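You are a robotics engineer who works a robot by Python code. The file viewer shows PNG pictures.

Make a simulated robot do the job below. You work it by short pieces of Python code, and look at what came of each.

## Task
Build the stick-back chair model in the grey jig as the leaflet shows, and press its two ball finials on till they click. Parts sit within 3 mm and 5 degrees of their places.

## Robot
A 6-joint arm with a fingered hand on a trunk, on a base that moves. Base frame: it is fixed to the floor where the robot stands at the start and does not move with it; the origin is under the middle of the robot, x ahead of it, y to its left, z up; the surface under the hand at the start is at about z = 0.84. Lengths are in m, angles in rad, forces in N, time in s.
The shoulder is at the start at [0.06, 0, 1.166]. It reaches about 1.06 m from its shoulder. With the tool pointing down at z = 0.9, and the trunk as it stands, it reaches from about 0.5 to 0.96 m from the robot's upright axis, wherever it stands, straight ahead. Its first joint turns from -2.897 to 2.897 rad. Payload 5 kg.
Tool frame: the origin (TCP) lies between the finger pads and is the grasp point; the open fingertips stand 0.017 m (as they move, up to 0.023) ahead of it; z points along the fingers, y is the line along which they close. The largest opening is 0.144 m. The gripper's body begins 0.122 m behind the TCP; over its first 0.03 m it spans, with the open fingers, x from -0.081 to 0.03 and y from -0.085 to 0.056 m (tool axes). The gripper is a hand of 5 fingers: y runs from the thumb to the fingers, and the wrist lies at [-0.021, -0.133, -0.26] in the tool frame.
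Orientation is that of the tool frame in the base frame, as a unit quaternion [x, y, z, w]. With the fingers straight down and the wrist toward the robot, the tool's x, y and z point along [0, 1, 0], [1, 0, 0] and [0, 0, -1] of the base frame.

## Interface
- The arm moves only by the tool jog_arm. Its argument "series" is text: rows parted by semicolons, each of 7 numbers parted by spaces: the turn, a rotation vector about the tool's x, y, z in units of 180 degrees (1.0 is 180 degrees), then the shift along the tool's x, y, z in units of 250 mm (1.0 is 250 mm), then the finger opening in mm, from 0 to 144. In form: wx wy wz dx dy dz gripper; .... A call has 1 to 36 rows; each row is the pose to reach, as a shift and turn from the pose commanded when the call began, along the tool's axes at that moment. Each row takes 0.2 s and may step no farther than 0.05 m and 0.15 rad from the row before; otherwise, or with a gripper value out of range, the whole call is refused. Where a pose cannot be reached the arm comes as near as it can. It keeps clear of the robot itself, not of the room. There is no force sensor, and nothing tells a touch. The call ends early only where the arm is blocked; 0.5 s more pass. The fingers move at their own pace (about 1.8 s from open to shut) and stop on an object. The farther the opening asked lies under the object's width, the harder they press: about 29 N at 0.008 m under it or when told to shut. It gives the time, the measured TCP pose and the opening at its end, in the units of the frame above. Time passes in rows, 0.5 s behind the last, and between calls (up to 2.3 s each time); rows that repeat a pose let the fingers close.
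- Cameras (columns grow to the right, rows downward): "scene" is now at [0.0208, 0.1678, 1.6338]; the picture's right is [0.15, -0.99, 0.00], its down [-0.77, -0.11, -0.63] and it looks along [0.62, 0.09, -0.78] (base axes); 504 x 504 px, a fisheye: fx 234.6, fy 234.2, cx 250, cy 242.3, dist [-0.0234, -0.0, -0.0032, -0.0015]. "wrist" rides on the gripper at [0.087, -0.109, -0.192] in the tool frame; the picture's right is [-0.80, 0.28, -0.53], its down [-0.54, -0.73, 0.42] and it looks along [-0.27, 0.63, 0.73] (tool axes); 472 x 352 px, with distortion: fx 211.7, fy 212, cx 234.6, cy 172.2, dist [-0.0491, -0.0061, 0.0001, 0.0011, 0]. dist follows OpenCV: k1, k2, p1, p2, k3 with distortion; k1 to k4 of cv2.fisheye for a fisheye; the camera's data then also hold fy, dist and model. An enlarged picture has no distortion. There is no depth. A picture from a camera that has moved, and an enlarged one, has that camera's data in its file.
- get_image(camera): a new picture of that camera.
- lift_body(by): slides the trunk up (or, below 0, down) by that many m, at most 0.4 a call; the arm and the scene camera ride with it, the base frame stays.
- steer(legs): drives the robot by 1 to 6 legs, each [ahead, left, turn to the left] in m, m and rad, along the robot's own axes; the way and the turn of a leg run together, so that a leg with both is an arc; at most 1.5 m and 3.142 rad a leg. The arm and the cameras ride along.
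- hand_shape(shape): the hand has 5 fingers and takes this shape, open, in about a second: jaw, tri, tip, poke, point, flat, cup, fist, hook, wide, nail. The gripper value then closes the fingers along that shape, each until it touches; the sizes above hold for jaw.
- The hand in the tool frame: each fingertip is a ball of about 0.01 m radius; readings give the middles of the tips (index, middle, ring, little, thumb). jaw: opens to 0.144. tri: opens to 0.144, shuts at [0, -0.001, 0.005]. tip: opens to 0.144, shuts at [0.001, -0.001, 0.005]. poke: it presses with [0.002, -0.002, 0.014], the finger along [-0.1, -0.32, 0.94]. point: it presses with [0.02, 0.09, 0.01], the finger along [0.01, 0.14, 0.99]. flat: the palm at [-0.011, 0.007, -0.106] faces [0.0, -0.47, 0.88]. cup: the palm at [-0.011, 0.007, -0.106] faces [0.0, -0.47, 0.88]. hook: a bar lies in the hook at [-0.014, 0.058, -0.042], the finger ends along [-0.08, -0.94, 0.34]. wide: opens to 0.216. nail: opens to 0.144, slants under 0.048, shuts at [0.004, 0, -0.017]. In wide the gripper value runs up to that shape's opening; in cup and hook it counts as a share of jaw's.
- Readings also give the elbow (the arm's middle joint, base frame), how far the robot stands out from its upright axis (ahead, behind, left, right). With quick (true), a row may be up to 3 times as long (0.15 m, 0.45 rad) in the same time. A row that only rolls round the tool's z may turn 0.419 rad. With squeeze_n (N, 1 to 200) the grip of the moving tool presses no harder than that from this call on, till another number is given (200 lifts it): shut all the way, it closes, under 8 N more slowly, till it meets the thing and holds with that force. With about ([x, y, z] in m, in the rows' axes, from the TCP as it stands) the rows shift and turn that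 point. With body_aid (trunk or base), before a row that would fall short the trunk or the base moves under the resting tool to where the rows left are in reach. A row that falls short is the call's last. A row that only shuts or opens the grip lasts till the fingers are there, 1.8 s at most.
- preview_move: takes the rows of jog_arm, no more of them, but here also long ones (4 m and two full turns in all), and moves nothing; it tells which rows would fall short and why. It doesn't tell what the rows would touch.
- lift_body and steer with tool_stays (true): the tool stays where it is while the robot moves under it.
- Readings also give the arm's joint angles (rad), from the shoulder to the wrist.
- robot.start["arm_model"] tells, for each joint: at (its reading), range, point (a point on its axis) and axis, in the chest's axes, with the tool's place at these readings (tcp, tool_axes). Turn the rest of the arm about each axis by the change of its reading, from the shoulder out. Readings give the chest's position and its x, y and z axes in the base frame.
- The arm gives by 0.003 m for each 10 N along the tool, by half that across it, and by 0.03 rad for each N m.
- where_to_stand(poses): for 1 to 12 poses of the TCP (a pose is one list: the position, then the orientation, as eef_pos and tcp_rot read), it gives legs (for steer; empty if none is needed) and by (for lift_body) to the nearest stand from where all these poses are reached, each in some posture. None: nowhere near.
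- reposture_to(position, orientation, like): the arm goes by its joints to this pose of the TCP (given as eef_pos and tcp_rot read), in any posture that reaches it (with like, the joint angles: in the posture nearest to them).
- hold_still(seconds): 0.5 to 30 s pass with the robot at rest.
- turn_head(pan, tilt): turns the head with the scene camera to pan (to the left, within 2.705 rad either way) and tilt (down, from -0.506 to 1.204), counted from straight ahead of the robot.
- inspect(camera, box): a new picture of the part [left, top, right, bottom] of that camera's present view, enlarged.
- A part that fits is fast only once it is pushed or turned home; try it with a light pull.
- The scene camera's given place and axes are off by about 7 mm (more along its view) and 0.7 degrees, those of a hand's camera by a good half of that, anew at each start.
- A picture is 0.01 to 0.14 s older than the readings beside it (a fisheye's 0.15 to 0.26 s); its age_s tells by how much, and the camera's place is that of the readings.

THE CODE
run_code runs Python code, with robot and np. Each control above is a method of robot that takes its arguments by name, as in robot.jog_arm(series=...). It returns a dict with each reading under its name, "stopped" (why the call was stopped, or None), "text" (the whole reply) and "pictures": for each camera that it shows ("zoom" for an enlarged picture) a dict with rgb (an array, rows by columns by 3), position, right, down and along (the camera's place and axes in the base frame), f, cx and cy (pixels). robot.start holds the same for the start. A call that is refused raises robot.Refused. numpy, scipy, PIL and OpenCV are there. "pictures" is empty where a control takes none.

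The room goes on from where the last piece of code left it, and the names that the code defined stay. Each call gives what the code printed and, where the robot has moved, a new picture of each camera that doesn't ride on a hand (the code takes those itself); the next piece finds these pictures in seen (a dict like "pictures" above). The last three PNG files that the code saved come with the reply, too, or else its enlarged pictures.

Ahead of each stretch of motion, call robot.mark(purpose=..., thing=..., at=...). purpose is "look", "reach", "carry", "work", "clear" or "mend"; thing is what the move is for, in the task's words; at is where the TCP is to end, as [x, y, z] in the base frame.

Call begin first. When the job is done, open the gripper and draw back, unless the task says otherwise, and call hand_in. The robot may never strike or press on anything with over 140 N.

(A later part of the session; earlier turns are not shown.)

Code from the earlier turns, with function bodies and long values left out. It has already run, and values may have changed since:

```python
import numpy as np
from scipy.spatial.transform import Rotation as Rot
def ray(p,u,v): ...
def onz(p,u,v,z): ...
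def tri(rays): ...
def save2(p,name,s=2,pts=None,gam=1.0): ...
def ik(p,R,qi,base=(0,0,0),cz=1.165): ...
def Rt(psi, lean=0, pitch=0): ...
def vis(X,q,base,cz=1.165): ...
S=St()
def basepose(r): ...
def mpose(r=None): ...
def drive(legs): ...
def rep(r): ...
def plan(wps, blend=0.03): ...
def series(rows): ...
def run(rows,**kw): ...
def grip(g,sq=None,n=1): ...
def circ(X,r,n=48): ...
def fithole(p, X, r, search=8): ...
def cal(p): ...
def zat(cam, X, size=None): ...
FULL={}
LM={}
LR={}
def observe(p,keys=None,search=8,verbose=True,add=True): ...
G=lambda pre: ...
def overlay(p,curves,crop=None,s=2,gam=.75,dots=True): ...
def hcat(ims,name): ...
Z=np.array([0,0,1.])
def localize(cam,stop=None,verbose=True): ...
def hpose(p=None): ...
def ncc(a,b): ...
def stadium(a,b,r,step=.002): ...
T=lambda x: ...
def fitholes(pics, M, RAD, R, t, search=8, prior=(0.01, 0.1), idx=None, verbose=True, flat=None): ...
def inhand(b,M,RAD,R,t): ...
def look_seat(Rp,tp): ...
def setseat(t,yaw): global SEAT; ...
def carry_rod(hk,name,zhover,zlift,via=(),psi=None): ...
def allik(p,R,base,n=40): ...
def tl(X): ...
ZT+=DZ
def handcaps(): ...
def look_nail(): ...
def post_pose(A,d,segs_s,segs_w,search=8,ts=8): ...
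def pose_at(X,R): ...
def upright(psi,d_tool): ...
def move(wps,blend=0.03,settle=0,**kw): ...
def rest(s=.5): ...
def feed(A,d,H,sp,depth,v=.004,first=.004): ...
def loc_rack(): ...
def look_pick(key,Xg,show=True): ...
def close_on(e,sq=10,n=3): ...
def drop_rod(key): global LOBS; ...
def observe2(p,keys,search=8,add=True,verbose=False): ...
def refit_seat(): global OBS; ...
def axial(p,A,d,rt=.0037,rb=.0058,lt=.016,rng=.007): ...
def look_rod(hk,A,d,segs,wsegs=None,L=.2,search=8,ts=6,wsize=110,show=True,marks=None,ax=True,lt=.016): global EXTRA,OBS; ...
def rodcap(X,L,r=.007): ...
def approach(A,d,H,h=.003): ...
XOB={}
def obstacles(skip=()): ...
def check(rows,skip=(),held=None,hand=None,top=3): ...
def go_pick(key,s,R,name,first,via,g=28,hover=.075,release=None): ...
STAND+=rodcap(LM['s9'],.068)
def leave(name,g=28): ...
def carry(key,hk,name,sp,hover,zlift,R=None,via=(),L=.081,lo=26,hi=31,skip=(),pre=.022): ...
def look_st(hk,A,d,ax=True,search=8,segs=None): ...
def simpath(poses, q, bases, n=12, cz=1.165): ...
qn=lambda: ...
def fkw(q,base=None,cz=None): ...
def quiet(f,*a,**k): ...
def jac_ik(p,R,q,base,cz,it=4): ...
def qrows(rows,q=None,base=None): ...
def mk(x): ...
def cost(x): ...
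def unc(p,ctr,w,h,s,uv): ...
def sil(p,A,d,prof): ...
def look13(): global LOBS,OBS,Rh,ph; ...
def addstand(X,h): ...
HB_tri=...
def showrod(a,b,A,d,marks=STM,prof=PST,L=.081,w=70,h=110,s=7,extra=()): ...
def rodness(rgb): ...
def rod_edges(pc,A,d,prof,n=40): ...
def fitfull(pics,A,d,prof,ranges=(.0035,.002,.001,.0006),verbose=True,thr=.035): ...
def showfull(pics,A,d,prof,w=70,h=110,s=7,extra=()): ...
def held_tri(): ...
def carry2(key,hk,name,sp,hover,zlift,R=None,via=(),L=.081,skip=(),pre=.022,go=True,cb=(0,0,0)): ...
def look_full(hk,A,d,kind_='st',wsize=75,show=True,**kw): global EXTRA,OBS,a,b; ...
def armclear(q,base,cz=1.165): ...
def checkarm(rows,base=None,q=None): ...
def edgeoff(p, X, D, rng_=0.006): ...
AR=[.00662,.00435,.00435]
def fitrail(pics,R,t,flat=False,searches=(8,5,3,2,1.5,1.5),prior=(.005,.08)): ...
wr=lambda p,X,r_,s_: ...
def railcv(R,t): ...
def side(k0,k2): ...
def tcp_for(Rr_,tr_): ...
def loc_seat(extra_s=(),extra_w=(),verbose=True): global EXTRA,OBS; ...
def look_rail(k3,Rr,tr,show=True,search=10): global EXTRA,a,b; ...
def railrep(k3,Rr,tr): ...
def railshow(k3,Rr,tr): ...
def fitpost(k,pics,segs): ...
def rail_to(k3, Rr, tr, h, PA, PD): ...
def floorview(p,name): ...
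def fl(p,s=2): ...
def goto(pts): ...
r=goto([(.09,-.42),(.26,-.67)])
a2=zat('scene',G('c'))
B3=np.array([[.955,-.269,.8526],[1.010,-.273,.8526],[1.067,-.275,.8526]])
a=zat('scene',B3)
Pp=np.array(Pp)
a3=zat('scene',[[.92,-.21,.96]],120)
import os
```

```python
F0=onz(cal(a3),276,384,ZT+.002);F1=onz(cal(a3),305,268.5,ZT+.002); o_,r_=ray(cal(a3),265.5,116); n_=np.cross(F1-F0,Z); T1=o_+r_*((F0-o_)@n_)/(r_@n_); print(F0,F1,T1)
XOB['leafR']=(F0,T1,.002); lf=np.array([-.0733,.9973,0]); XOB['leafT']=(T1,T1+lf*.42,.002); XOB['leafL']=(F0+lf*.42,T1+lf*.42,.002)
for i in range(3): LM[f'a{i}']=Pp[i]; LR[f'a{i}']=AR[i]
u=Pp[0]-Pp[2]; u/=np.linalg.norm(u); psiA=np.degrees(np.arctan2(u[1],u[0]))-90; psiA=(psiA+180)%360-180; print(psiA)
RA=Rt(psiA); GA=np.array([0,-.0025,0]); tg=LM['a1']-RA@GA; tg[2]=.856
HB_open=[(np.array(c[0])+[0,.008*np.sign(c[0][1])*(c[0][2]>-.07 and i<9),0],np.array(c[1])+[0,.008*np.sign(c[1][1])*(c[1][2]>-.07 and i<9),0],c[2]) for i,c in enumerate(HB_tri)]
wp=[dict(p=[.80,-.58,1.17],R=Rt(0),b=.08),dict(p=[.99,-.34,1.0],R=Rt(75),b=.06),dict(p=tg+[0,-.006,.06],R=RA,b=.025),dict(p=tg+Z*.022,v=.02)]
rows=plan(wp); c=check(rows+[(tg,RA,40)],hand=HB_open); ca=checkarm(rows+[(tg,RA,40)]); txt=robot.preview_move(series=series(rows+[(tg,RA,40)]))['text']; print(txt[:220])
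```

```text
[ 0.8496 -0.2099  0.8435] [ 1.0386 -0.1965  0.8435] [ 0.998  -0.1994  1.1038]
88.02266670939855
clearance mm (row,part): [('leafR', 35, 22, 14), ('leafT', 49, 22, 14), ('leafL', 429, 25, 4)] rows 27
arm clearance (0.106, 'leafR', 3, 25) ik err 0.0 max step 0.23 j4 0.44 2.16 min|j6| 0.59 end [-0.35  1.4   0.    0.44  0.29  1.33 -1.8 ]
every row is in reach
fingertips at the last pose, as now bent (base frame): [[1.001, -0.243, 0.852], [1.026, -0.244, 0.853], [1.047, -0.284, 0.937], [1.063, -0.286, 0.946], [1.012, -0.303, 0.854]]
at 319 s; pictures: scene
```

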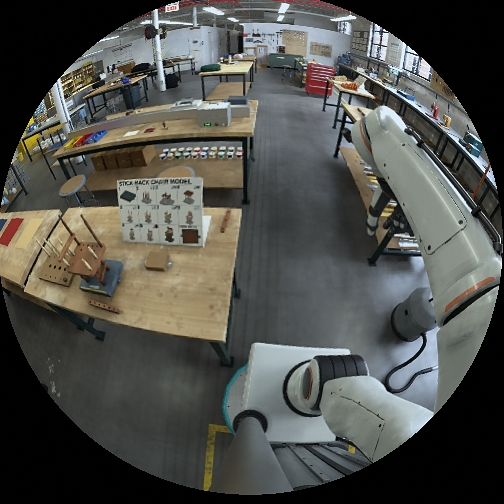

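```python
run(rows); rest()
a=zat('scene',[LM['a1']+Z*.01]); b=zat('wrist',[LM['a1']+u*.02],170); b2=zat('wrist',[LM['a0']],70); observe(b,['a0','a1','a2'],search=14); observe(b2,['a0'],search=24); localize('wrist'); ph,Rh=hpose(); print('hand-cmd',(ph-S.p)*1000,Rot.from_matrix(Rh@S.R.T).as_rotvec())
cv=[circ(LM[k],LR[k],20) for k in('a0','a1','a2')]+[stadium(LM['a0'],LM['a2']-u*.008,.0116)]
hcat([overlay(a,cv,None,2),overlay(b,cv,None,2)],'o.png'); save2(FULL['wrist'],'b.png',2)
```

```text
t 325.4 pos [ 1.0138 -0.2721  0.8784] err mm [ 2.9 -1.1  0.4] rot err [-0.0021 -0.004   0.0005] w 0.0393 stop None
  tips [0.0125, 0.029, 0.006] [-0.0003, -0.0316, 0.0045] q [-0.347, 1.347, 0.0, 0.476, 0.284, 1.342, -1.803] chest [0.2534, -0.6641, 1.1654]
t 325.9 pos [ 1.0138 -0.2721  0.8785] err mm [ 2.9 -1.1  0.5] rot err [-0.0021 -0.004   0.0005] w 0.0393 stop None
  tips [0.0125, 0.029, 0.006] [-0.0003, -0.0316, 0.0045] q [-0.347, 1.347, 0.0, 0.478, 0.286, 1.342, -1.803] chest [0.2534, -0.6641, 1.1654]
wrist 325.9 a0(-6.9,4.7;13.6) a1(-5.7,5.1;9.0)
wrist 325.9 a0(-16.2,12.0;13.8)
 loc wrist 3 0 [ 0.0022 -0.0016  0.0012  0.0013  0.0013 -0.0002] rms 0.15 max 0.28
hand-cmd [3.0703 0.848  0.1066] [ 0.0064 -0.0019 -0.0001]
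at 326 s; pictures: scene, o.png, b.png
```

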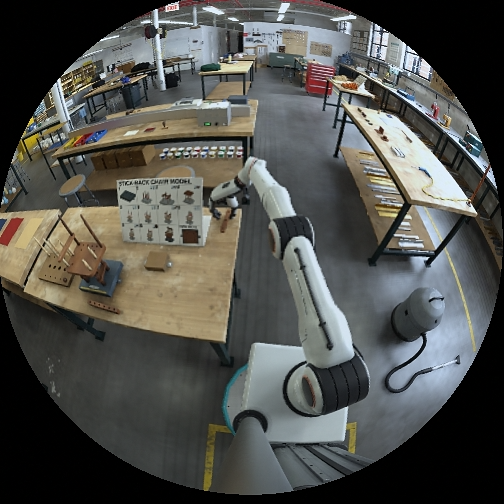

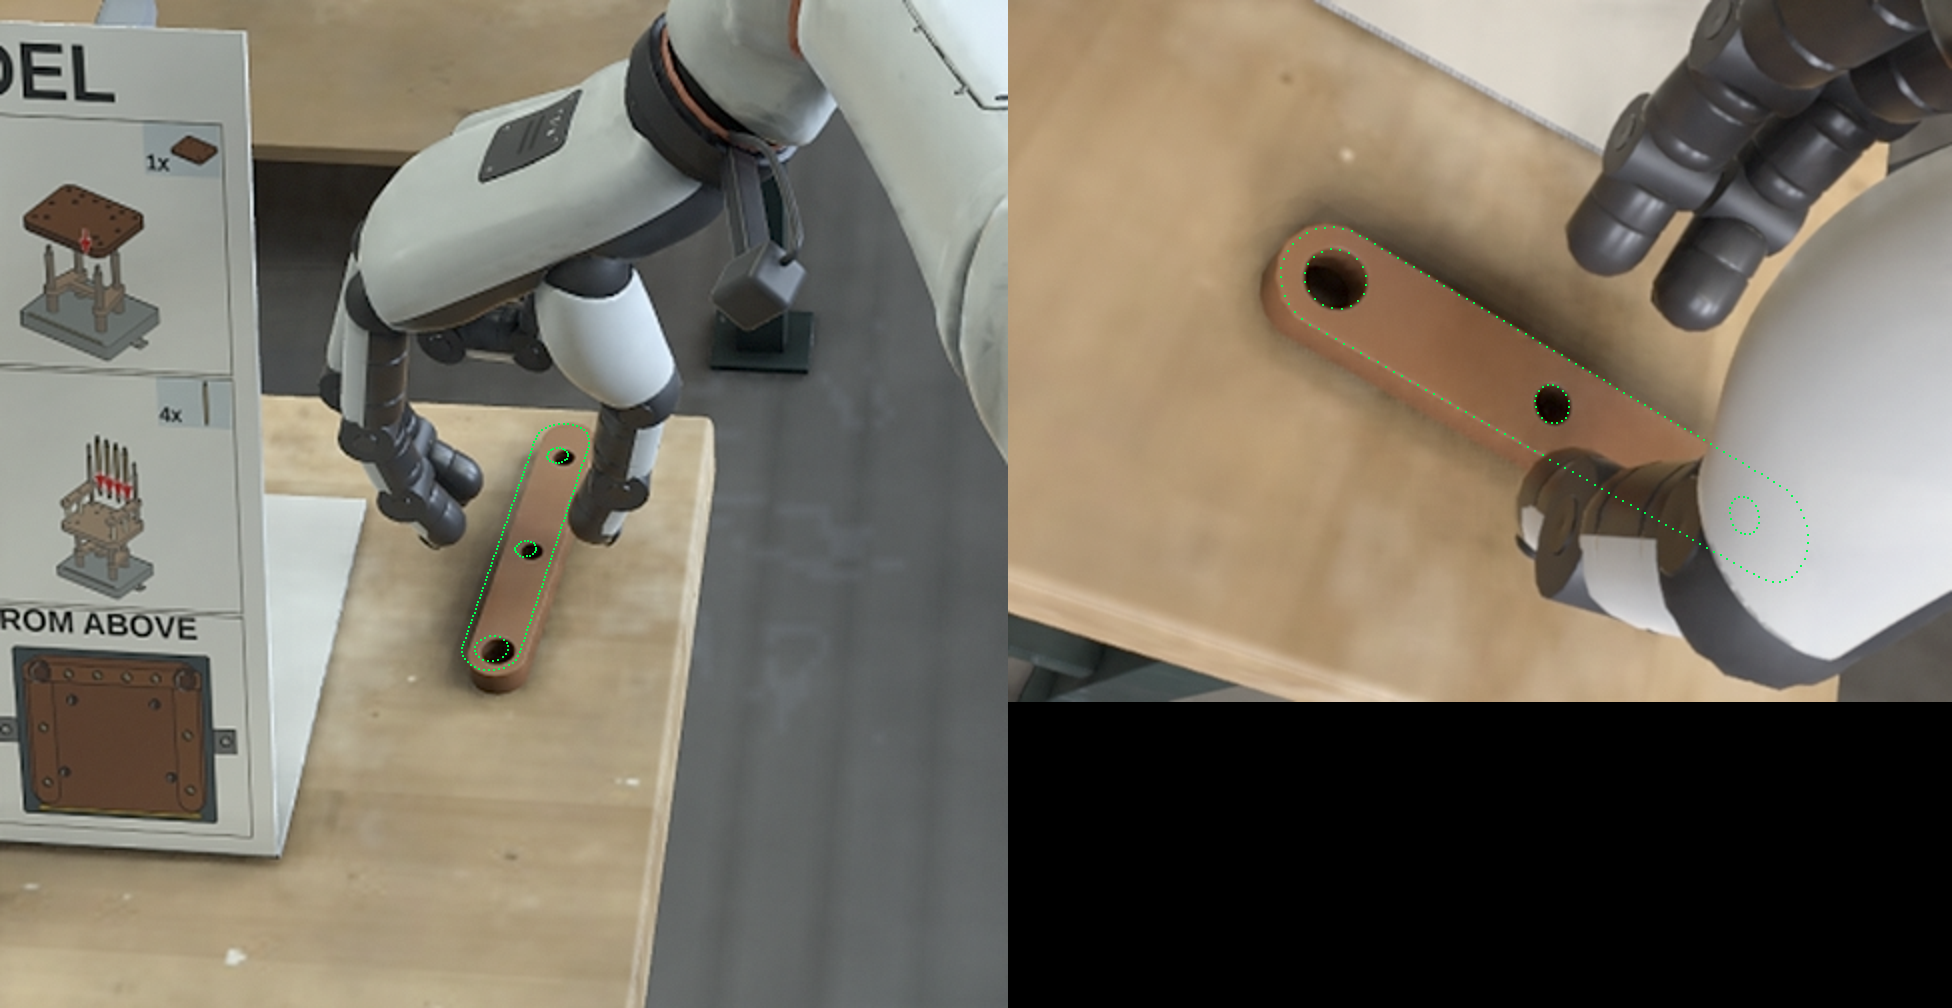

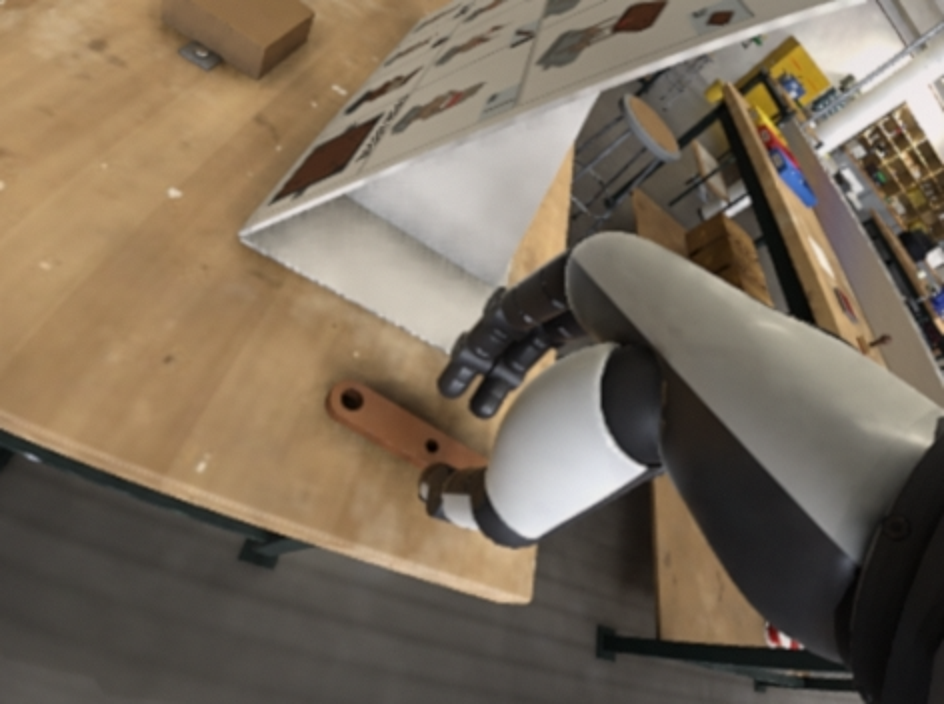

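```python
e=(tg-ph)*[1,1,0]; p1=S.p+e; p1[2]=S.p[2]+(.8563-ph[2])
move([dict(p=p1+Z*.006,v=.01,b=0),dict(p=p1,v=.003)]); print(S.last['fingertips'])
r=grip(0,sq=10,n=3); t=np.array(r['fingertips']); dep=((t[0,1]+t[1,1])/2-t[4,1])*1000; print(t[[0,1,4]],dep)
b=zat('wrist',[LM['a1']+u*.02],150)
P0=wr(b,LM['a0'],AR[0],14);P1=wr(b,LM['a1'],AR[1],14); print(P0,P1,np.linalg.norm(P0-P1))
ph,Rh=hpose(); ux=(P0-P1)/np.linalg.norm(P0-P1); Rr=np.c_[ux,np.cross(Z,ux),Z]; Rrt=Rh.T@Rr; trt=Rh.T@(P1-ph); print(Rrt.round(3),trt)
for k in('a0','a1','a2'): LM.pop(k)
if 36<dep<45:
    robot.mark(purpose='carry',thing='second arm rail',at=list(LM['s9']+Z*.07))
    move([dict(p=S.p+Z*.012,v=.006,b=0),dict(p=S.p+Z*.03,v=.012)]); rest(); t=np.array(S.last['fingertips']); print(t[[0,1,4]])
    ph,Rh=mpose(); a=zat('scene',[ph]); b=zat('wrist',[ph+Rh@[.02,0,.003]],150); ph,Rh=hpose()
    cv=railcv(Rh@Rrt,ph+Rh@trt); hcat([overlay(a,cv,([ph],150,180),4),overlay(b,cv,None,2)],'o.png')
```

```text
t 327.0 pos [ 1.0099 -0.274   0.8578] err mm [ 2.1 -2.1  1.6] rot err [-0.002  -0.002   0.0005] w 0.0393 stop None
  tips [0.0125, 0.029, 0.006] [-0.0003, -0.0316, 0.0045] q [-0.347, 1.353, 0.0, 0.518, 0.314, 1.299, -1.819] chest [0.2535, -0.6641, 1.1654]
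[[0.0125, 0.029, 0.006], [-0.0119, 0.0286, 0.0046], [-0.0354, -0.0103, -0.079], [-0.0517, -0.012, -0.0885], [-0.0003, -0.0316, 0.0045]]
t 328.7 pos [ 1.0093 -0.2734  0.8582] err mm [ 1.5 -1.5  2. ] rot err [-0.002  -0.002  -0.0015] w 0.0173 stop None
  tips [0.0124, 0.0185, 0.0064] [-0.0008, -0.0207, 0.0042] q [-0.347, 1.351, 0.0, 0.518, 0.314, 1.297, -1.817] chest [0.2534, -0.6641, 1.1654]
[[ 0.0124  0.0185  0.0064]
 [-0.0123  0.0195  0.0053]
 [-0.0008 -0.0207  0.0042]] 39.699999999999996
[ 0.9528 -0.2762  0.8526] [ 1.0083 -0.2758  0.8526] 0.05546961296493708
[[ 0.999 -0.041 -0.001]
 [-0.041 -0.999  0.003]
 [-0.001 -0.003 -1.   ]] [ 0.0005 -0.0019  0.0037]
t 329.9 pos [ 1.0095 -0.2737  0.8893] err mm [ 1.7 -1.8  3.1] rot err [-0.0021 -0.004  -0.0015] w 0.0169 stop None
  tips [0.0124, 0.0185, 0.0064] [-0.0008, -0.0207, 0.0042] q [-0.347, 1.292, 0.0, 0.555, 0.3, 1.319, -1.81] chest [0.2534, -0.6641, 1.1654]
t 330.4 pos [ 1.009  -0.2739  0.8896] err mm [ 1.2 -2.   3.4] rot err [-0.0021 -0.004   0.0005] w 0.0169 stop None
  tips [0.0124, 0.0185, 0.0064] [-0.0008, -0.0207, 0.0042] q [-0.347, 1.29, 0.0, 0.56, 0.302, 1.318, -1.812] chest [0.2534, -0.6641, 1.1654]
[[ 0.0124  0.0185  0.0064]
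 [-0.0135  0.0189  0.0044]
 [-0.0008 -0.0207  0.0042]]
at 330 s; pictures: scene, o.png
```

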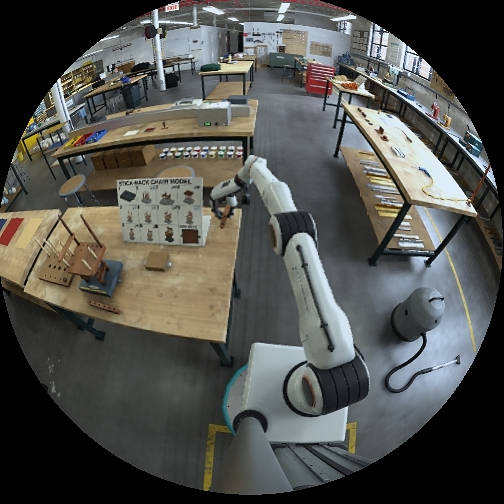

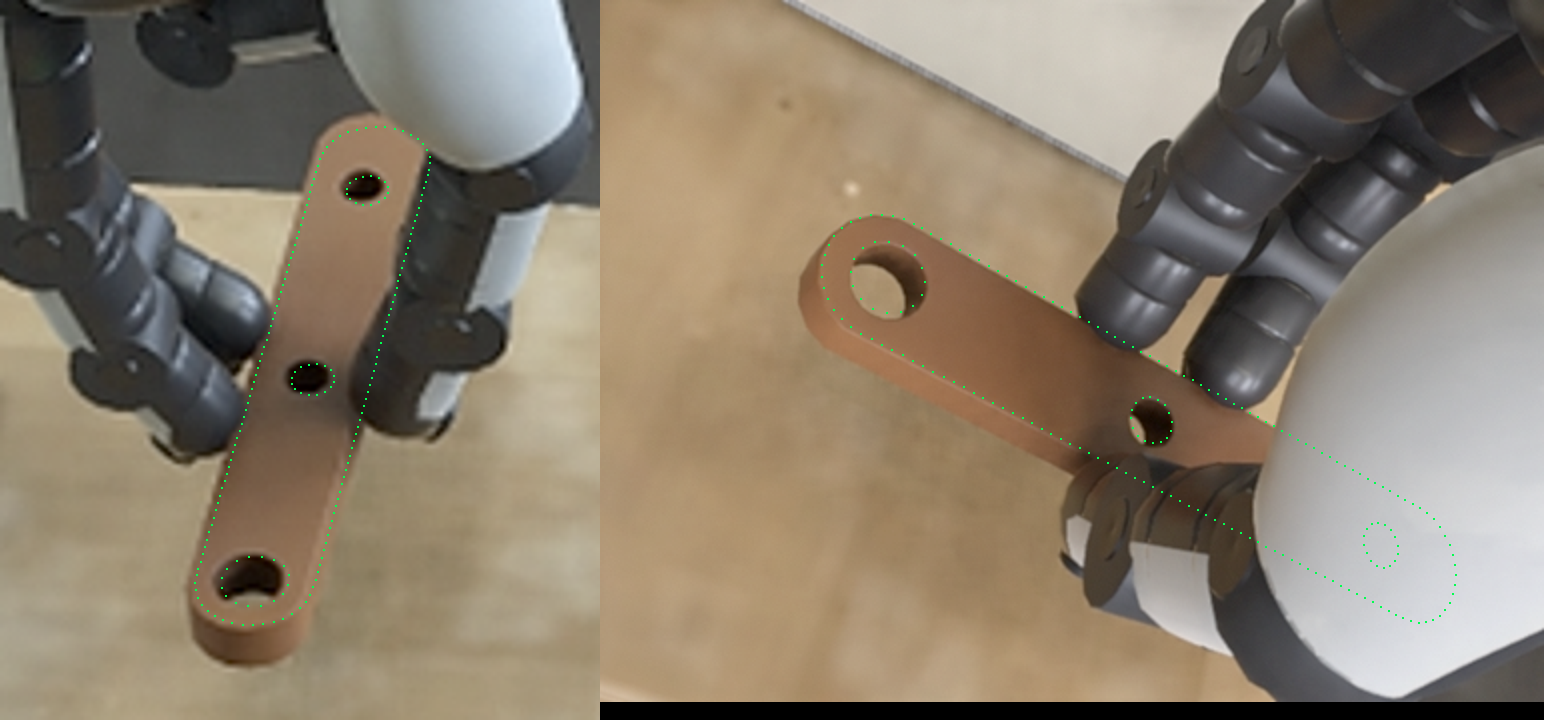

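```python
Rr,tr=fitrail([b],Rh@Rrt,ph+Rh@trt,prior=(.001,.015)); Rrt=Rh.T@Rr; trt=Rh.T@(tr-ph); print(Rrt.round(3),trt)
KR=('s5','s9','s13'); RR=side('s5','s13'); tgR,RgR=tcp_for(RR,LM['s9']+Z*(.185+.011+.008))
BN=np.array([-.02,.32]); base=(BN[0],BN[1],0)
for p_ in (tgR,tgR-Z*.135):
    print([(np.round(q,2).tolist(),armclear(q,base),[float(min(vis(X,q,base)[:5])) for X in (p_+RgR[:,0]*.056,p_-RgR[:,0]*.056)]) for q in allik(p_,RgR,base,14) if q[5]>0])
b_,h_=basepose(S.last); pc_=tgR+np.r_[b_-BN,0]+[-.005,0,.045]
heldr=(trt+Rrt@[.056,0,-.0055],trt+Rrt@[-.064,0,-.0055],.012)
wp=[dict(p=S.p+[-.003,-.012,.04],b=.025,v=.03),dict(p=[.98,-.37,1.03],R=Rt(72),b=.06),dict(p=[.91,-.60,1.19],R=Rt(0),b=.08),dict(p=pc_,R=RgR)]
rows=plan(wp); c=check(rows,held=heldr); ca=checkarm(rows); txt=robot.preview_move(series=series(rows))['text']; print(txt[:120])
if c>.02 and ca>.02 and txt.startswith('every'):
    run(rows); r=goto([(.08,-.41),tuple(BN)]); print(r['stopped'],basepose(S.last),np.array(S.last['fingertips'])[[0,1,4]])
```

```text
part inliers [('w', 131, 0.62)]
[[ 0.999 -0.049 -0.004]
 [-0.049 -0.999 -0.011]
 [-0.004  0.011 -1.   ]] [ 0.0003 -0.0025  0.0033]
[([0.06, 0.29, 0.0, 1.43, -1.15, 1.69, 1.08], (0.179, 'postLt', 4), [-0.016, -0.023])]
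[([0.06, 0.37, 0.0, 1.66, -1.09, 1.38, 1.4], (0.068, 'postLt', 3), [-0.01, -0.024])]
clearance mm (row,part): [('leafR', 33, 1, 14), ('leafT', 50, 2, 14), ('leafL', 432, 0, 14)] rows 28
arm clearance (0.107, 'leafR', 3, 0) ik err 0.0 max step 0.2 j4 0.56 1.78 min|j6| 0.71 end [ 0.05  0.27  0.    1.34 -1.2   1.8   0.97]
every row is in reach
fingertips at the last pose, as now bent (base frame): [[0.893, -0.845, 1.248], [0.867, -0.846, 1.
t 337.2 pos [ 0.8802 -0.8264  1.2554] err mm [-0.  -1.3  0.7] rot err [ 0.0008 -0.0025 -0.0008] w 0.0003 stop None
  tips [0.0134, 0.0061, 0.006] [0.0003, -0.0082, 0.0037] q [0.054, 0.271, 0.0, 1.344, -1.196, 1.796, 0.969] chest [0.2524, -0.6654, 1.1637]
t 343.0 pos [0.6031 0.1625 1.2539] err mm [-2.6 -0.9 -0.8] rot err [ 0.0009 -0.0026 -0.0029] w 0.0003 stop None
  tips [0.0132, 0.0054, 0.006] [-0.0001, -0.0063, 0.0033] q [0.056, 0.269, 0.0, 1.346, -1.194, 1.796, 0.97] chest [-0.024, 0.3155, 1.1652]
t 343.5 pos [0.6031 0.1629 1.254 ] err mm [-2.6 -0.5 -0.7] rot err [ 0.0009 -0.0026 -0.0029] w 0.0003 stop None
  tips [0.0132, 0.0054, 0.006] [-0.0001, -0.0063, 0.0033] q [0.056, 0.269, 0.0, 1.346, -1.194, 1.796, 0.97] chest [-0.024, 0.3158, 1.1652]
None (array([-0.024 ,  0.3158]), np.float64(0.01040066506117818)) [[ 0.0132  0.0054  0.006 ]
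 [-0.0116  0.0059  0.0054]
 [-0.0001 -0.0063  0.0033]]
at 343 s; pictures: scene
```

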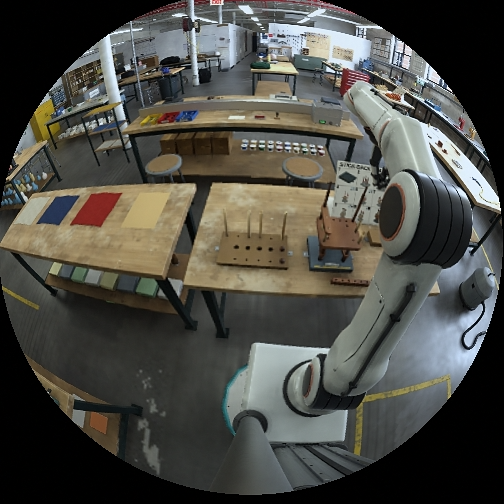

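```python
w=robot.get_image(camera='wrist')['pictures']['wrist']; w.update(cam='wrist',stop=S.last['time']); save2(w,'b.png',3)
s_=robot.get_image(camera='scene')['pictures']['scene']; s_.update(cam='scene',stop=S.last['time']); save2(s_,'a.png',2)
```

```text
at 343 s; pictures: b.png, a.png
```

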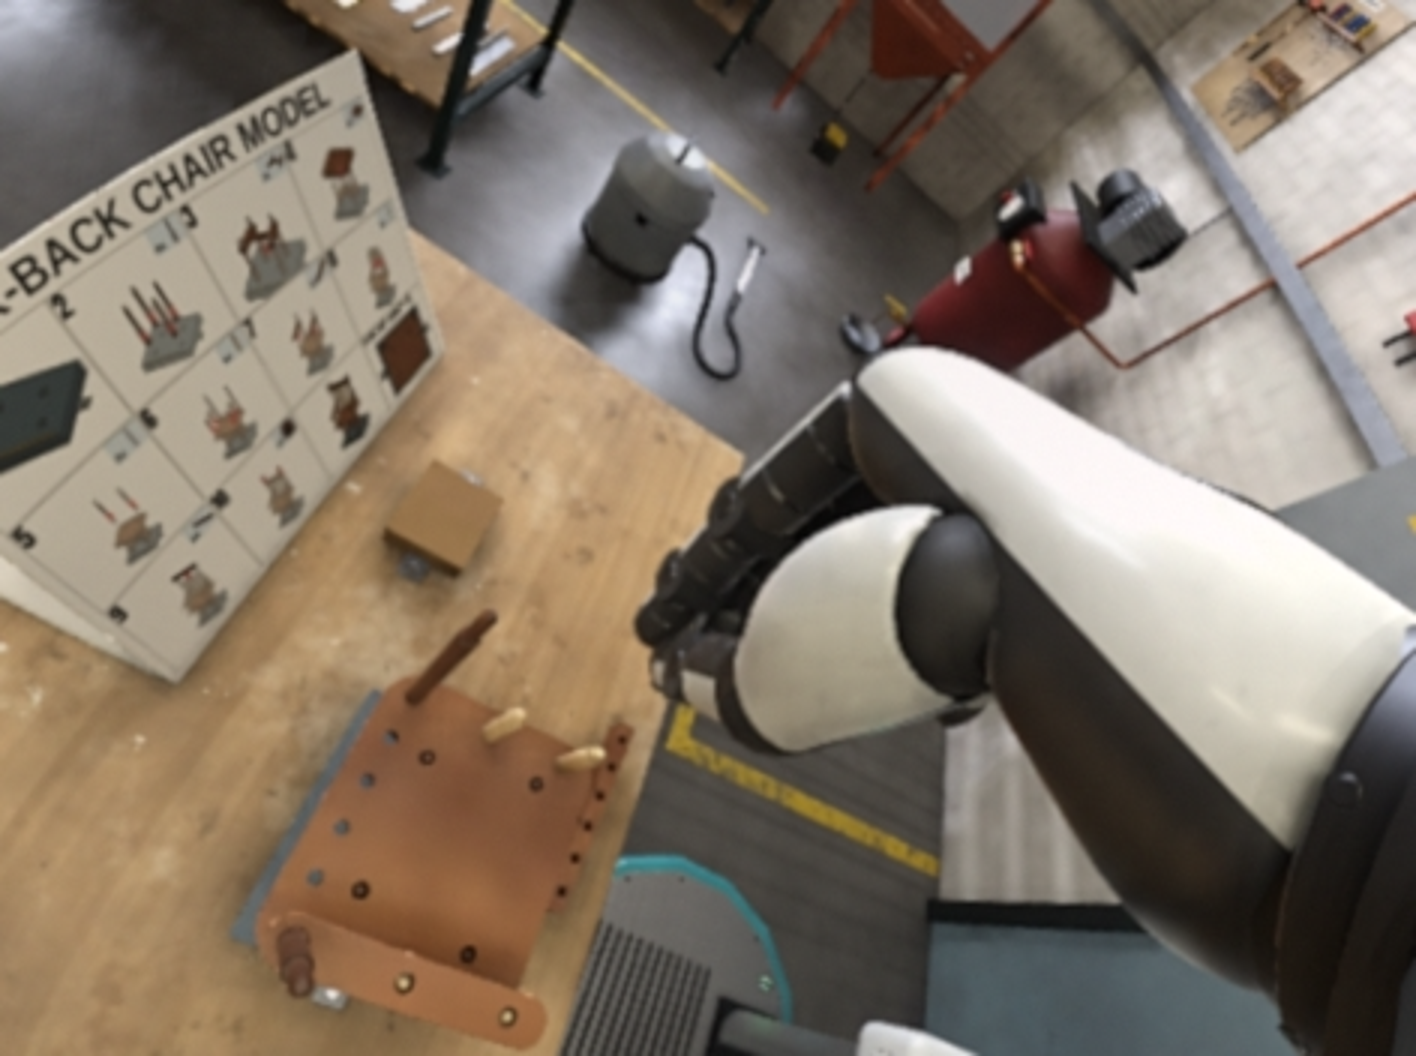

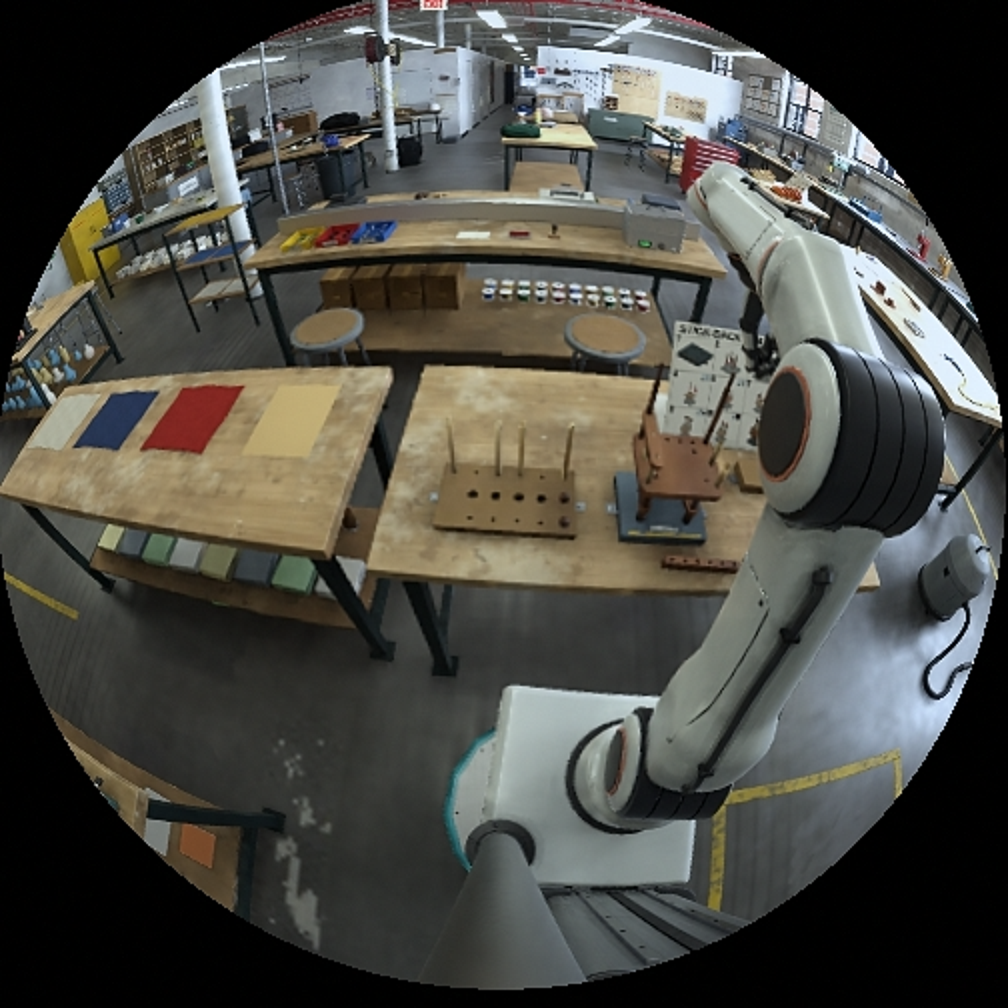

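```python
robot.mark(purpose='mend',thing='dropped second arm rail',at=[.70,-.58,1.254])
r=goto([(.08,-.43)]); print(r['stopped'],basepose(S.last))
w=robot.get_image(camera='wrist')['pictures']['wrist']; w.update(cam='wrist',stop=S.last['time']); save2(w,'b.png',3)
s_=robot.get_image(camera='scene')['pictures']['scene']; s_.update(cam='scene',stop=S.last['time']); save2(s_,'a.png',2)
```

```text
t 347.7 pos [ 0.7092 -0.5864  1.2549] err mm [0.3 0.4 0.2] rot err [ 0.0009 -0.0026 -0.0035] w 0.0003 stop None
  tips [0.0132, 0.0054, 0.006] [-0.0001, -0.0063, 0.0033] q [0.056, 0.269, 0.0, 1.346, -1.194, 1.796, 0.969] chest [0.0794, -0.4335, 1.1647]
t 348.2 pos [ 0.7091 -0.5868  1.2547] err mm [ 0.2 -0.   0. ] rot err [ 0.0009 -0.0026 -0.0035] w 0.0003 stop None
  tips [0.0132, 0.0054, 0.006] [-0.0001, -0.0063, 0.0033] q [0.056, 0.269, 0.0, 1.346, -1.194, 1.796, 0.97] chest [0.0793, -0.4338, 1.1647]
None (array([ 0.0793, -0.4338]), np.float64(0.008999757011809117))
at 348 s; pictures: scene, b.png, a.png
```

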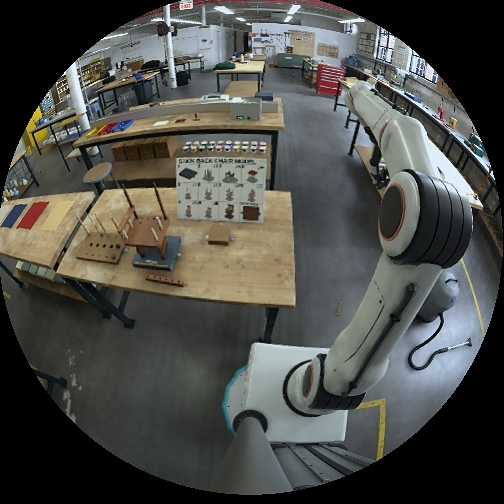

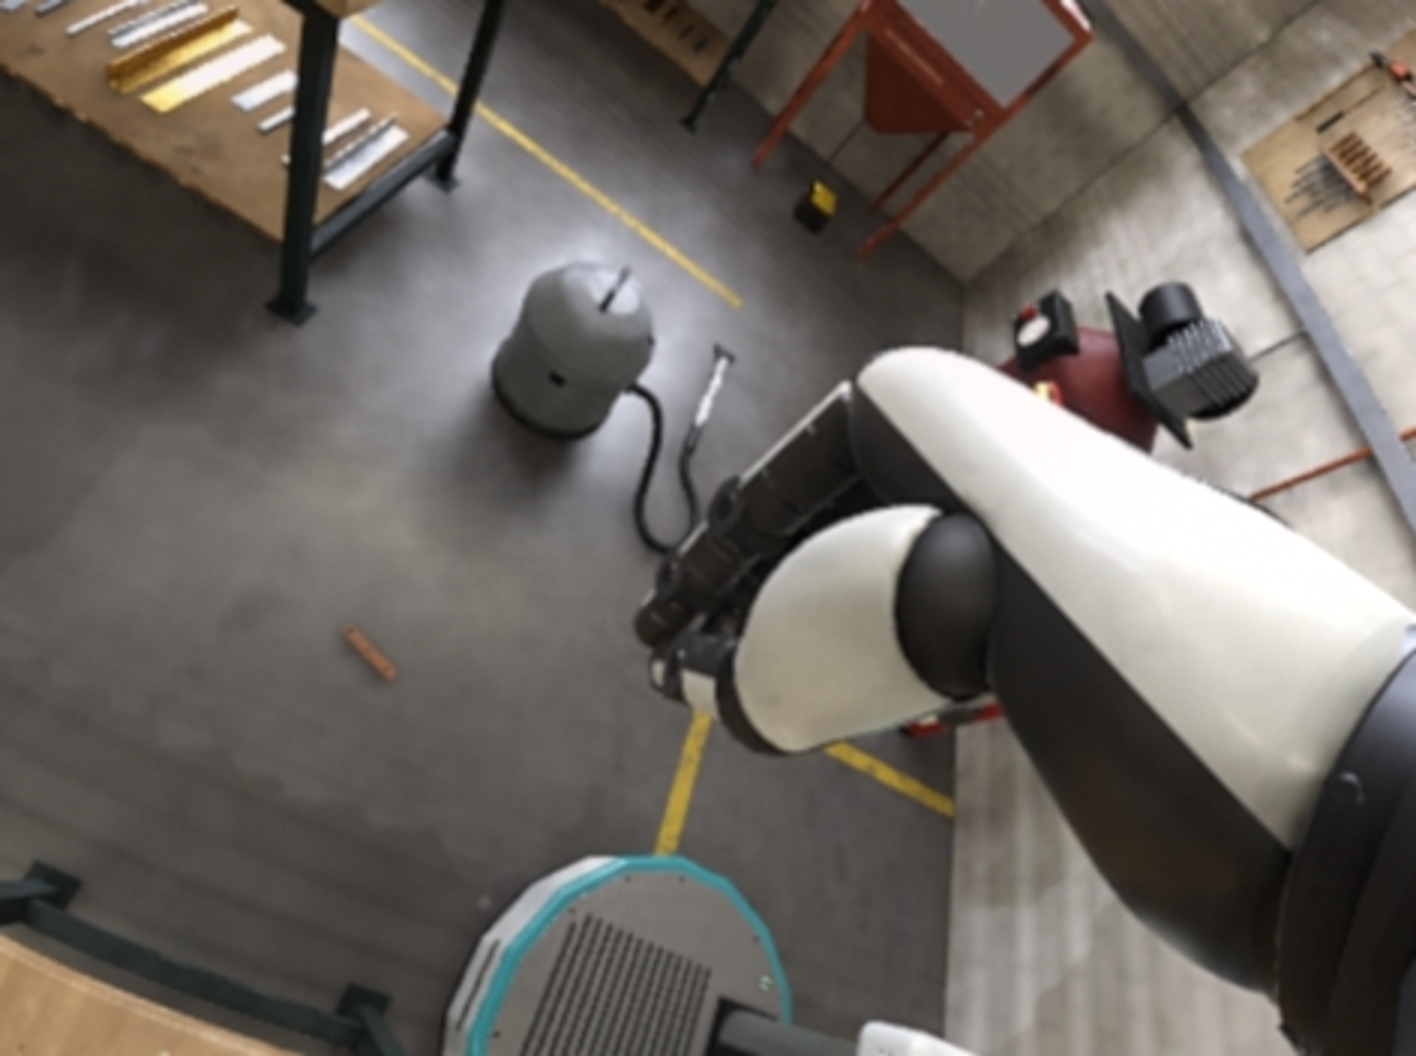

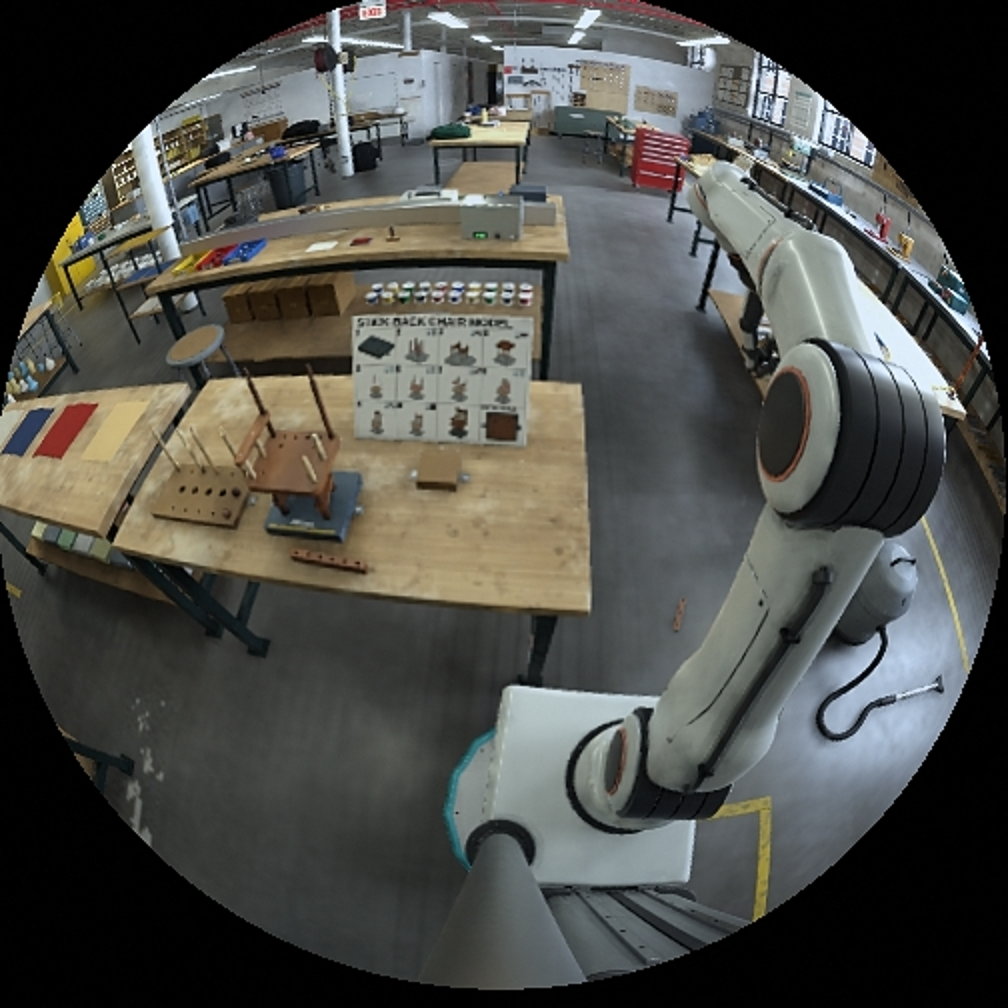

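```python
X0=onz(cal(w),370/3,652/3,.011); X1=onz(cal(s_),339.5,307,.011); print(X0,X1)
b=zat('wrist',[X0],50); a=zat('scene',[X1],50)
hcat([overlay(a,[],None,1),overlay(b,[],None,2)],'o.png')
```

```text
[ 0.8524 -0.8651  0.011 ] [ 0.8554 -0.8562  0.011 ]
at 348 s; pictures: o.png
```

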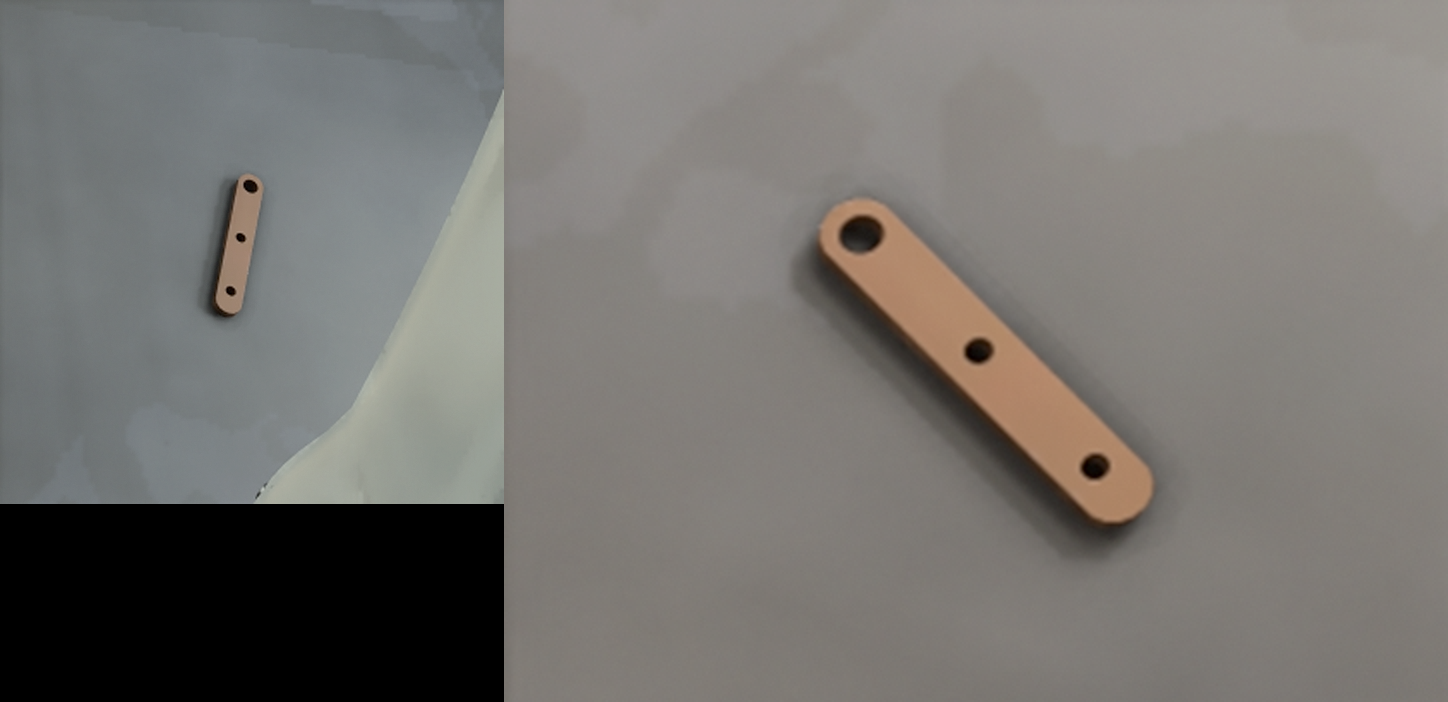

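```python
Pp=np.array([onz(cal(b),(x-504)/2,y/2,.011) for x,y in [(861,233),(978,350),(1095,466)]]); print(Pp,np.linalg.norm(np.diff(Pp,axis=0),axis=1))
u=Pp[0]-Pp[2]; u/=np.linalg.norm(u); psiF=np.degrees(np.arctan2(u[1],u[0]))-90; print(psiF)
RF=Rt(psiF); tgF=np.r_[Pp[1][:2],.014]
print(robot.where_to_stand(poses=[list(tgF)+list(Rot.from_matrix(RF).as_quat()),list(tgF+Z*.15)+list(Rot.from_matrix(RF).as_quat())])['text'])
def allik2(p,R,base,cz,n=14):
    rng=np.random.default_rng(0); out=[]
    for i in range(n):
        q=np.array([0,.8,0,1.5,0,0,0.]);q[4:]=rng.uniform(-2.8,2.8,3);q,e=ik(p,R,q,base,cz)
        if e<1e-4 and q[5]>0 and not any(np.abs(q-o).max()<.05 for o in out): out.append(q)
    return out
for base in [(.22,-.70,0),(.22,-.78,0),(.18,-.70,0),(.25,-.68,0)]:
    for cz in (.6,.7,.77):
        print(base,cz,[(np.round(q,2).tolist(),[float(min(vis(X,q,base,cz)[:5])) for X in Pp]) for q in allik2(tgF,RF,base,cz)])
```

```text
[[ 0.9119 -0.8811  0.011 ]
 [ 0.8577 -0.8663  0.011 ]
 [ 0.8033 -0.8516  0.011 ]] [0.0562 0.0563]
-105.17587495437542
legs: [[0.3, -0.225, 0.0]]
by: -0.5
(0.22, -0.7, 0) 0.6 [([0.05, 1.43, 0.0, 1.19, -1.14, 1.04, 2.19], [-0.056, -0.051, -0.046])]
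(0.22, -0.7, 0) 0.7 [([0.05, 1.74, 0.0, 0.83, -1.12, 1.07, 2.14], [-0.068, -0.061, -0.053])]
(0.22, -0.7, 0) 0.77 []
(0.22, -0.78, 0) 0.6 [([-0.08, 1.43, 0.0, 1.19, -1.07, 1.1, 2.22], [-0.056, -0.048, -0.04])]
(0.22, -0.78, 0) 0.7 [([-0.08, 1.75, 0.0, 0.83, -1.07, 1.14, 2.17], [-0.067, -0.058, -0.047])]
(0.22, -0.78, 0) 0.77 []
(0.18, -0.7, 0) 0.6 [([0.05, 1.52, 0.0, 0.97, -1.1, 1.14, 2.04], [-0.062, -0.057, -0.051])]
(0.18, -0.7, 0) 0.7 [([0.05, 1.93, 0.0, 0.43, -1.08, 1.26, 1.89], [-0.069, -0.081, -0.071])]
(0.18, -0.7, 0) 0.77 []
(0.25, -0.68, 0) 0.6 [([0.09, 1.38, 0.0, 1.32, -1.19, 0.96, 2.28], [-0.052, -0.05, -0.046])]
(0.25, -0.68, 0) 0.7 [([0.09, 1.68, 0.0, 1.01, -1.18, 0.98, 2.25], [-0.062, -0.056, -0.049])]
(0.25, -0.68, 0) 0.77 [([0.09, 1.96, 0.0, 0.62, -1.14, 1.06, 2.12], [-0.078, -0.068, -0.06])]
at 348 s; pictures: scene
```

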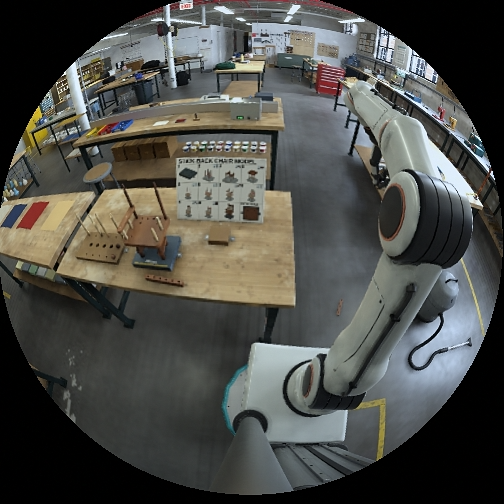

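```python
robot.mark(purpose='mend',thing='dropped second arm rail',at=list(tgF))
b_,h_=basepose(S.last); dv=Rot.from_euler('z',-h_).as_matrix()@np.r_[np.array([.24,-.72])-b_,0]; r=drive([[float(dv[0]),float(dv[1]),0]])
def lift(by):
    z0=S.last['chest position'][2]; r=robot.lift_body(by=by); S.p=S.p+Z*(r['chest position'][2]-z0); S.last=r; rep(r); return r
if not r['stopped']:
    r=lift(-.4)
    if not r['stopped']: r=lift(-.15)
print(r['text'])
rows=plan([dict(p=tgF+Z*.30,R=RF,g=34,b=.05),dict(p=tgF+Z*.11,v=.04)]); Q,e=qrows(rows); print(Q[-1],e,np.abs(np.diff(Q,axis=0)).max()); txt=robot.preview_move(series=series(rows))['text']; print(txt[:200])
```

```text
t 350.5 pos [ 0.8685 -0.8804  1.2554] err mm [-0.6 -0.9  0.7] rot err [ 0.0009 -0.0026 -0.0018] w 0.0003 stop None
  tips [0.0132, 0.0054, 0.006] [-0.0001, -0.0063, 0.0033] q [0.056, 0.267, 0.0, 1.347, -1.194, 1.796, 0.969] chest [0.2395, -0.7267, 1.1649]
t 355.9 pos [ 0.8668 -0.8809  0.856 ] err mm [-2.3 -1.4  1.6] rot err [ 0.0009 -0.0026 -0.0018] w 0.0003 stop None
  tips [0.0132, 0.0054, 0.006] [-0.0001, -0.0063, 0.0033] q [0.056, 0.267, 0.0, 1.344, -1.196, 1.798, 0.967] chest [0.2385, -0.7282, 0.7646]
t 358.2 pos [ 0.8671 -0.8816  0.7033] err mm [-2.  -2.1 -2.6] rot err [ 0.0009 -0.0026 -0.0018] w 0.0003 stop None
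  tips [0.0132, 0.0054, 0.006] [-0.0001, -0.0063, 0.0033] q [0.054, 0.267, 0.0, 1.346, -1.196, 1.798, 0.969] chest [0.2398, -0.7279, 0.6161]
time: 358.2
eef_pos: [0.8671, -0.8816, 0.7033]
tcp_rot: [1.0, 0.018, -0.001, -0.006]
grip_width: 0.0003
shape: tri
fingertips: [[0.0132, 0.0054, 0.006], [-0.0116, 0.0059, 0.0054], [-0.0357, -0.0066, -0.0931], [-0.0518, -0.0069, -0.1002], [-0.0001, -0.0063, 0.0033]]
joint angles: [0.054, 0.267, 0.0, 1.346, -1.196, 1.798, 0.969]
elbow: [0.4302, -0.7359, 0.9453]
trunk travel left (down, up): [-0.025, 0.565]
robot x, y, heading: [0.2397, -0.7311, 0.012]
stands out: [0.729, 0.319, 0.319, 0.319]
chest position: [0.2398, -0.7279, 0.6161]
chest axes: [[1.0, 0.0093, -0.0011], [-0.0093, 1.0, -0.0002], [0.0011, 0.0002, 1.0]]
head pan, tilt: [0.147, 0.894]
[ 0.0173  1.154   0.      1.4806 -1.1219  1.0495  2.2148] 2.2965324353288608e-10 0.12000178567619169
every row is in reach
fingertips at the last pose, as now bent (base frame): [[0.87, -0.876, 0.117], [0.846, -0.87, 0.118], [0.826, -0.851, 0.216], [0.81, -0.847, 0.223], [0.86, -0.862, 0.12]]
at 358 s; pictures: scene
```

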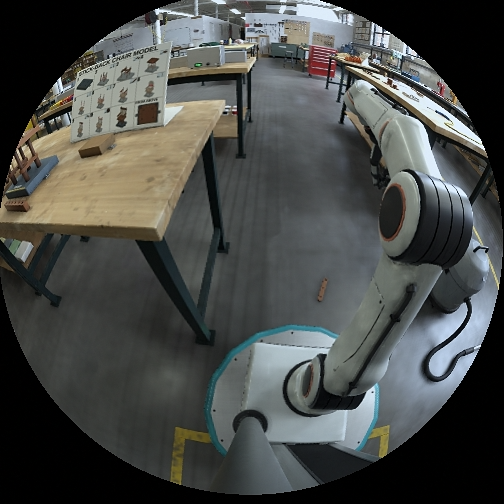

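```python
a=zat('scene',Pp,60); b=zat('wrist',Pp,70); P3=[];PS=[];PW=[]
for X,r_ in zip(Pp,AR):
    ha=fithole(cal(a),X,r_,25); hb=fithole(cal(b),X,r_,25); Y,e=tri([ray(cal(a),*ha['uv']),ray(cal(b),*hb['uv'])]); P3.append(Y); PS.append(onz(cal(a),*ha['uv'],.011)); PW.append(onz(cal(b),*hb['uv'],.011)); print(Y,e,ha['q'],hb['q'])
P3,PS,PW=map(np.array,(P3,PS,PW)); print(PS,PW,[np.linalg.norm(P[0]-P[2]) for P in (P3,PS,PW)])
Pp=PW.copy(); u=Pp[0]-Pp[2]; u/=np.linalg.norm(u); psiF=np.degrees(np.arctan2(u[1],u[0]))-90; RF=Rt(psiF); tgF=Pp[1]-RF@[0,-.0015,0]; tgF[2]=.0145; print(psiF,tgF)
if abs(P3[1,2]-.011)<.012:
    move([dict(p=tgF+Z*.25,R=RF,g=34,b=.05),dict(p=tgF+Z*.08,v=.04,b=0),dict(p=tgF+Z*.042,v=.016)]); rest()
    a=zat('scene',Pp); b=zat('wrist',[Pp[1]+u*.02],150); cv=[circ(X,r_,20) for X,r_ in zip(Pp,AR)]+[stadium(Pp[0],Pp[2]-u*.008,.0116)]
    hcat([overlay(a,cv,None,2),overlay(b,cv,None,2)],'o.png')
```

```text
[ 0.9136 -0.8762  0.0135] [0.0011748293077300553, 0.0011748293077297194] 0.29999998211860657 0.29999998211860657
[ 0.8596 -0.8617  0.0135] [0.001211380728303512, 0.0012113807283033278] 0.29999998211860657 0.29999998211860657
[ 0.8057 -0.8473  0.0134] [0.0012520907933230557, 0.0012520907933227894] 0.29999998211860657 0.29999998211860657
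[[ 0.9153 -0.8758  0.011 ]
 [ 0.8612 -0.8612  0.011 ]
 [ 0.8072 -0.8467  0.011 ]] [[ 0.9132 -0.8777  0.011 ]
 [ 0.859  -0.8632  0.011 ]
 [ 0.805  -0.8487  0.011 ]] [np.float64(0.11166818661454694), np.float64(0.11202423506309436), np.float64(0.11197983840707187)]
-104.9886192880363 [ 0.8586 -0.8646  0.0145]
t 363.0 pos [ 0.8589 -0.8664  0.0554] err mm [ 0.3 -1.8 -1.1] rot err [ 0.002  -0.0003 -0.0013] w 0.0329 stop None
  tips [0.012, 0.0268, 0.0047] [-0.0009, -0.0281, 0.0042] q [0.017, 1.321, 0.0, 1.347, -1.134, 1.018, 2.258] chest [0.2401, -0.7278, 0.6161]
t 363.5 pos [ 0.8589 -0.8663  0.0552] err mm [ 0.3 -1.7 -1.3] rot err [ 0.002  -0.0003 -0.0013] w 0.0329 stop None
  tips [0.012, 0.0268, 0.0047] [-0.0009, -0.0281, 0.0042] q [0.017, 1.321, 0.0, 1.347, -1.134, 1.018, 2.26] chest [0.2401, -0.7278, 0.6161]
at 364 s; pictures: scene, o.png
```

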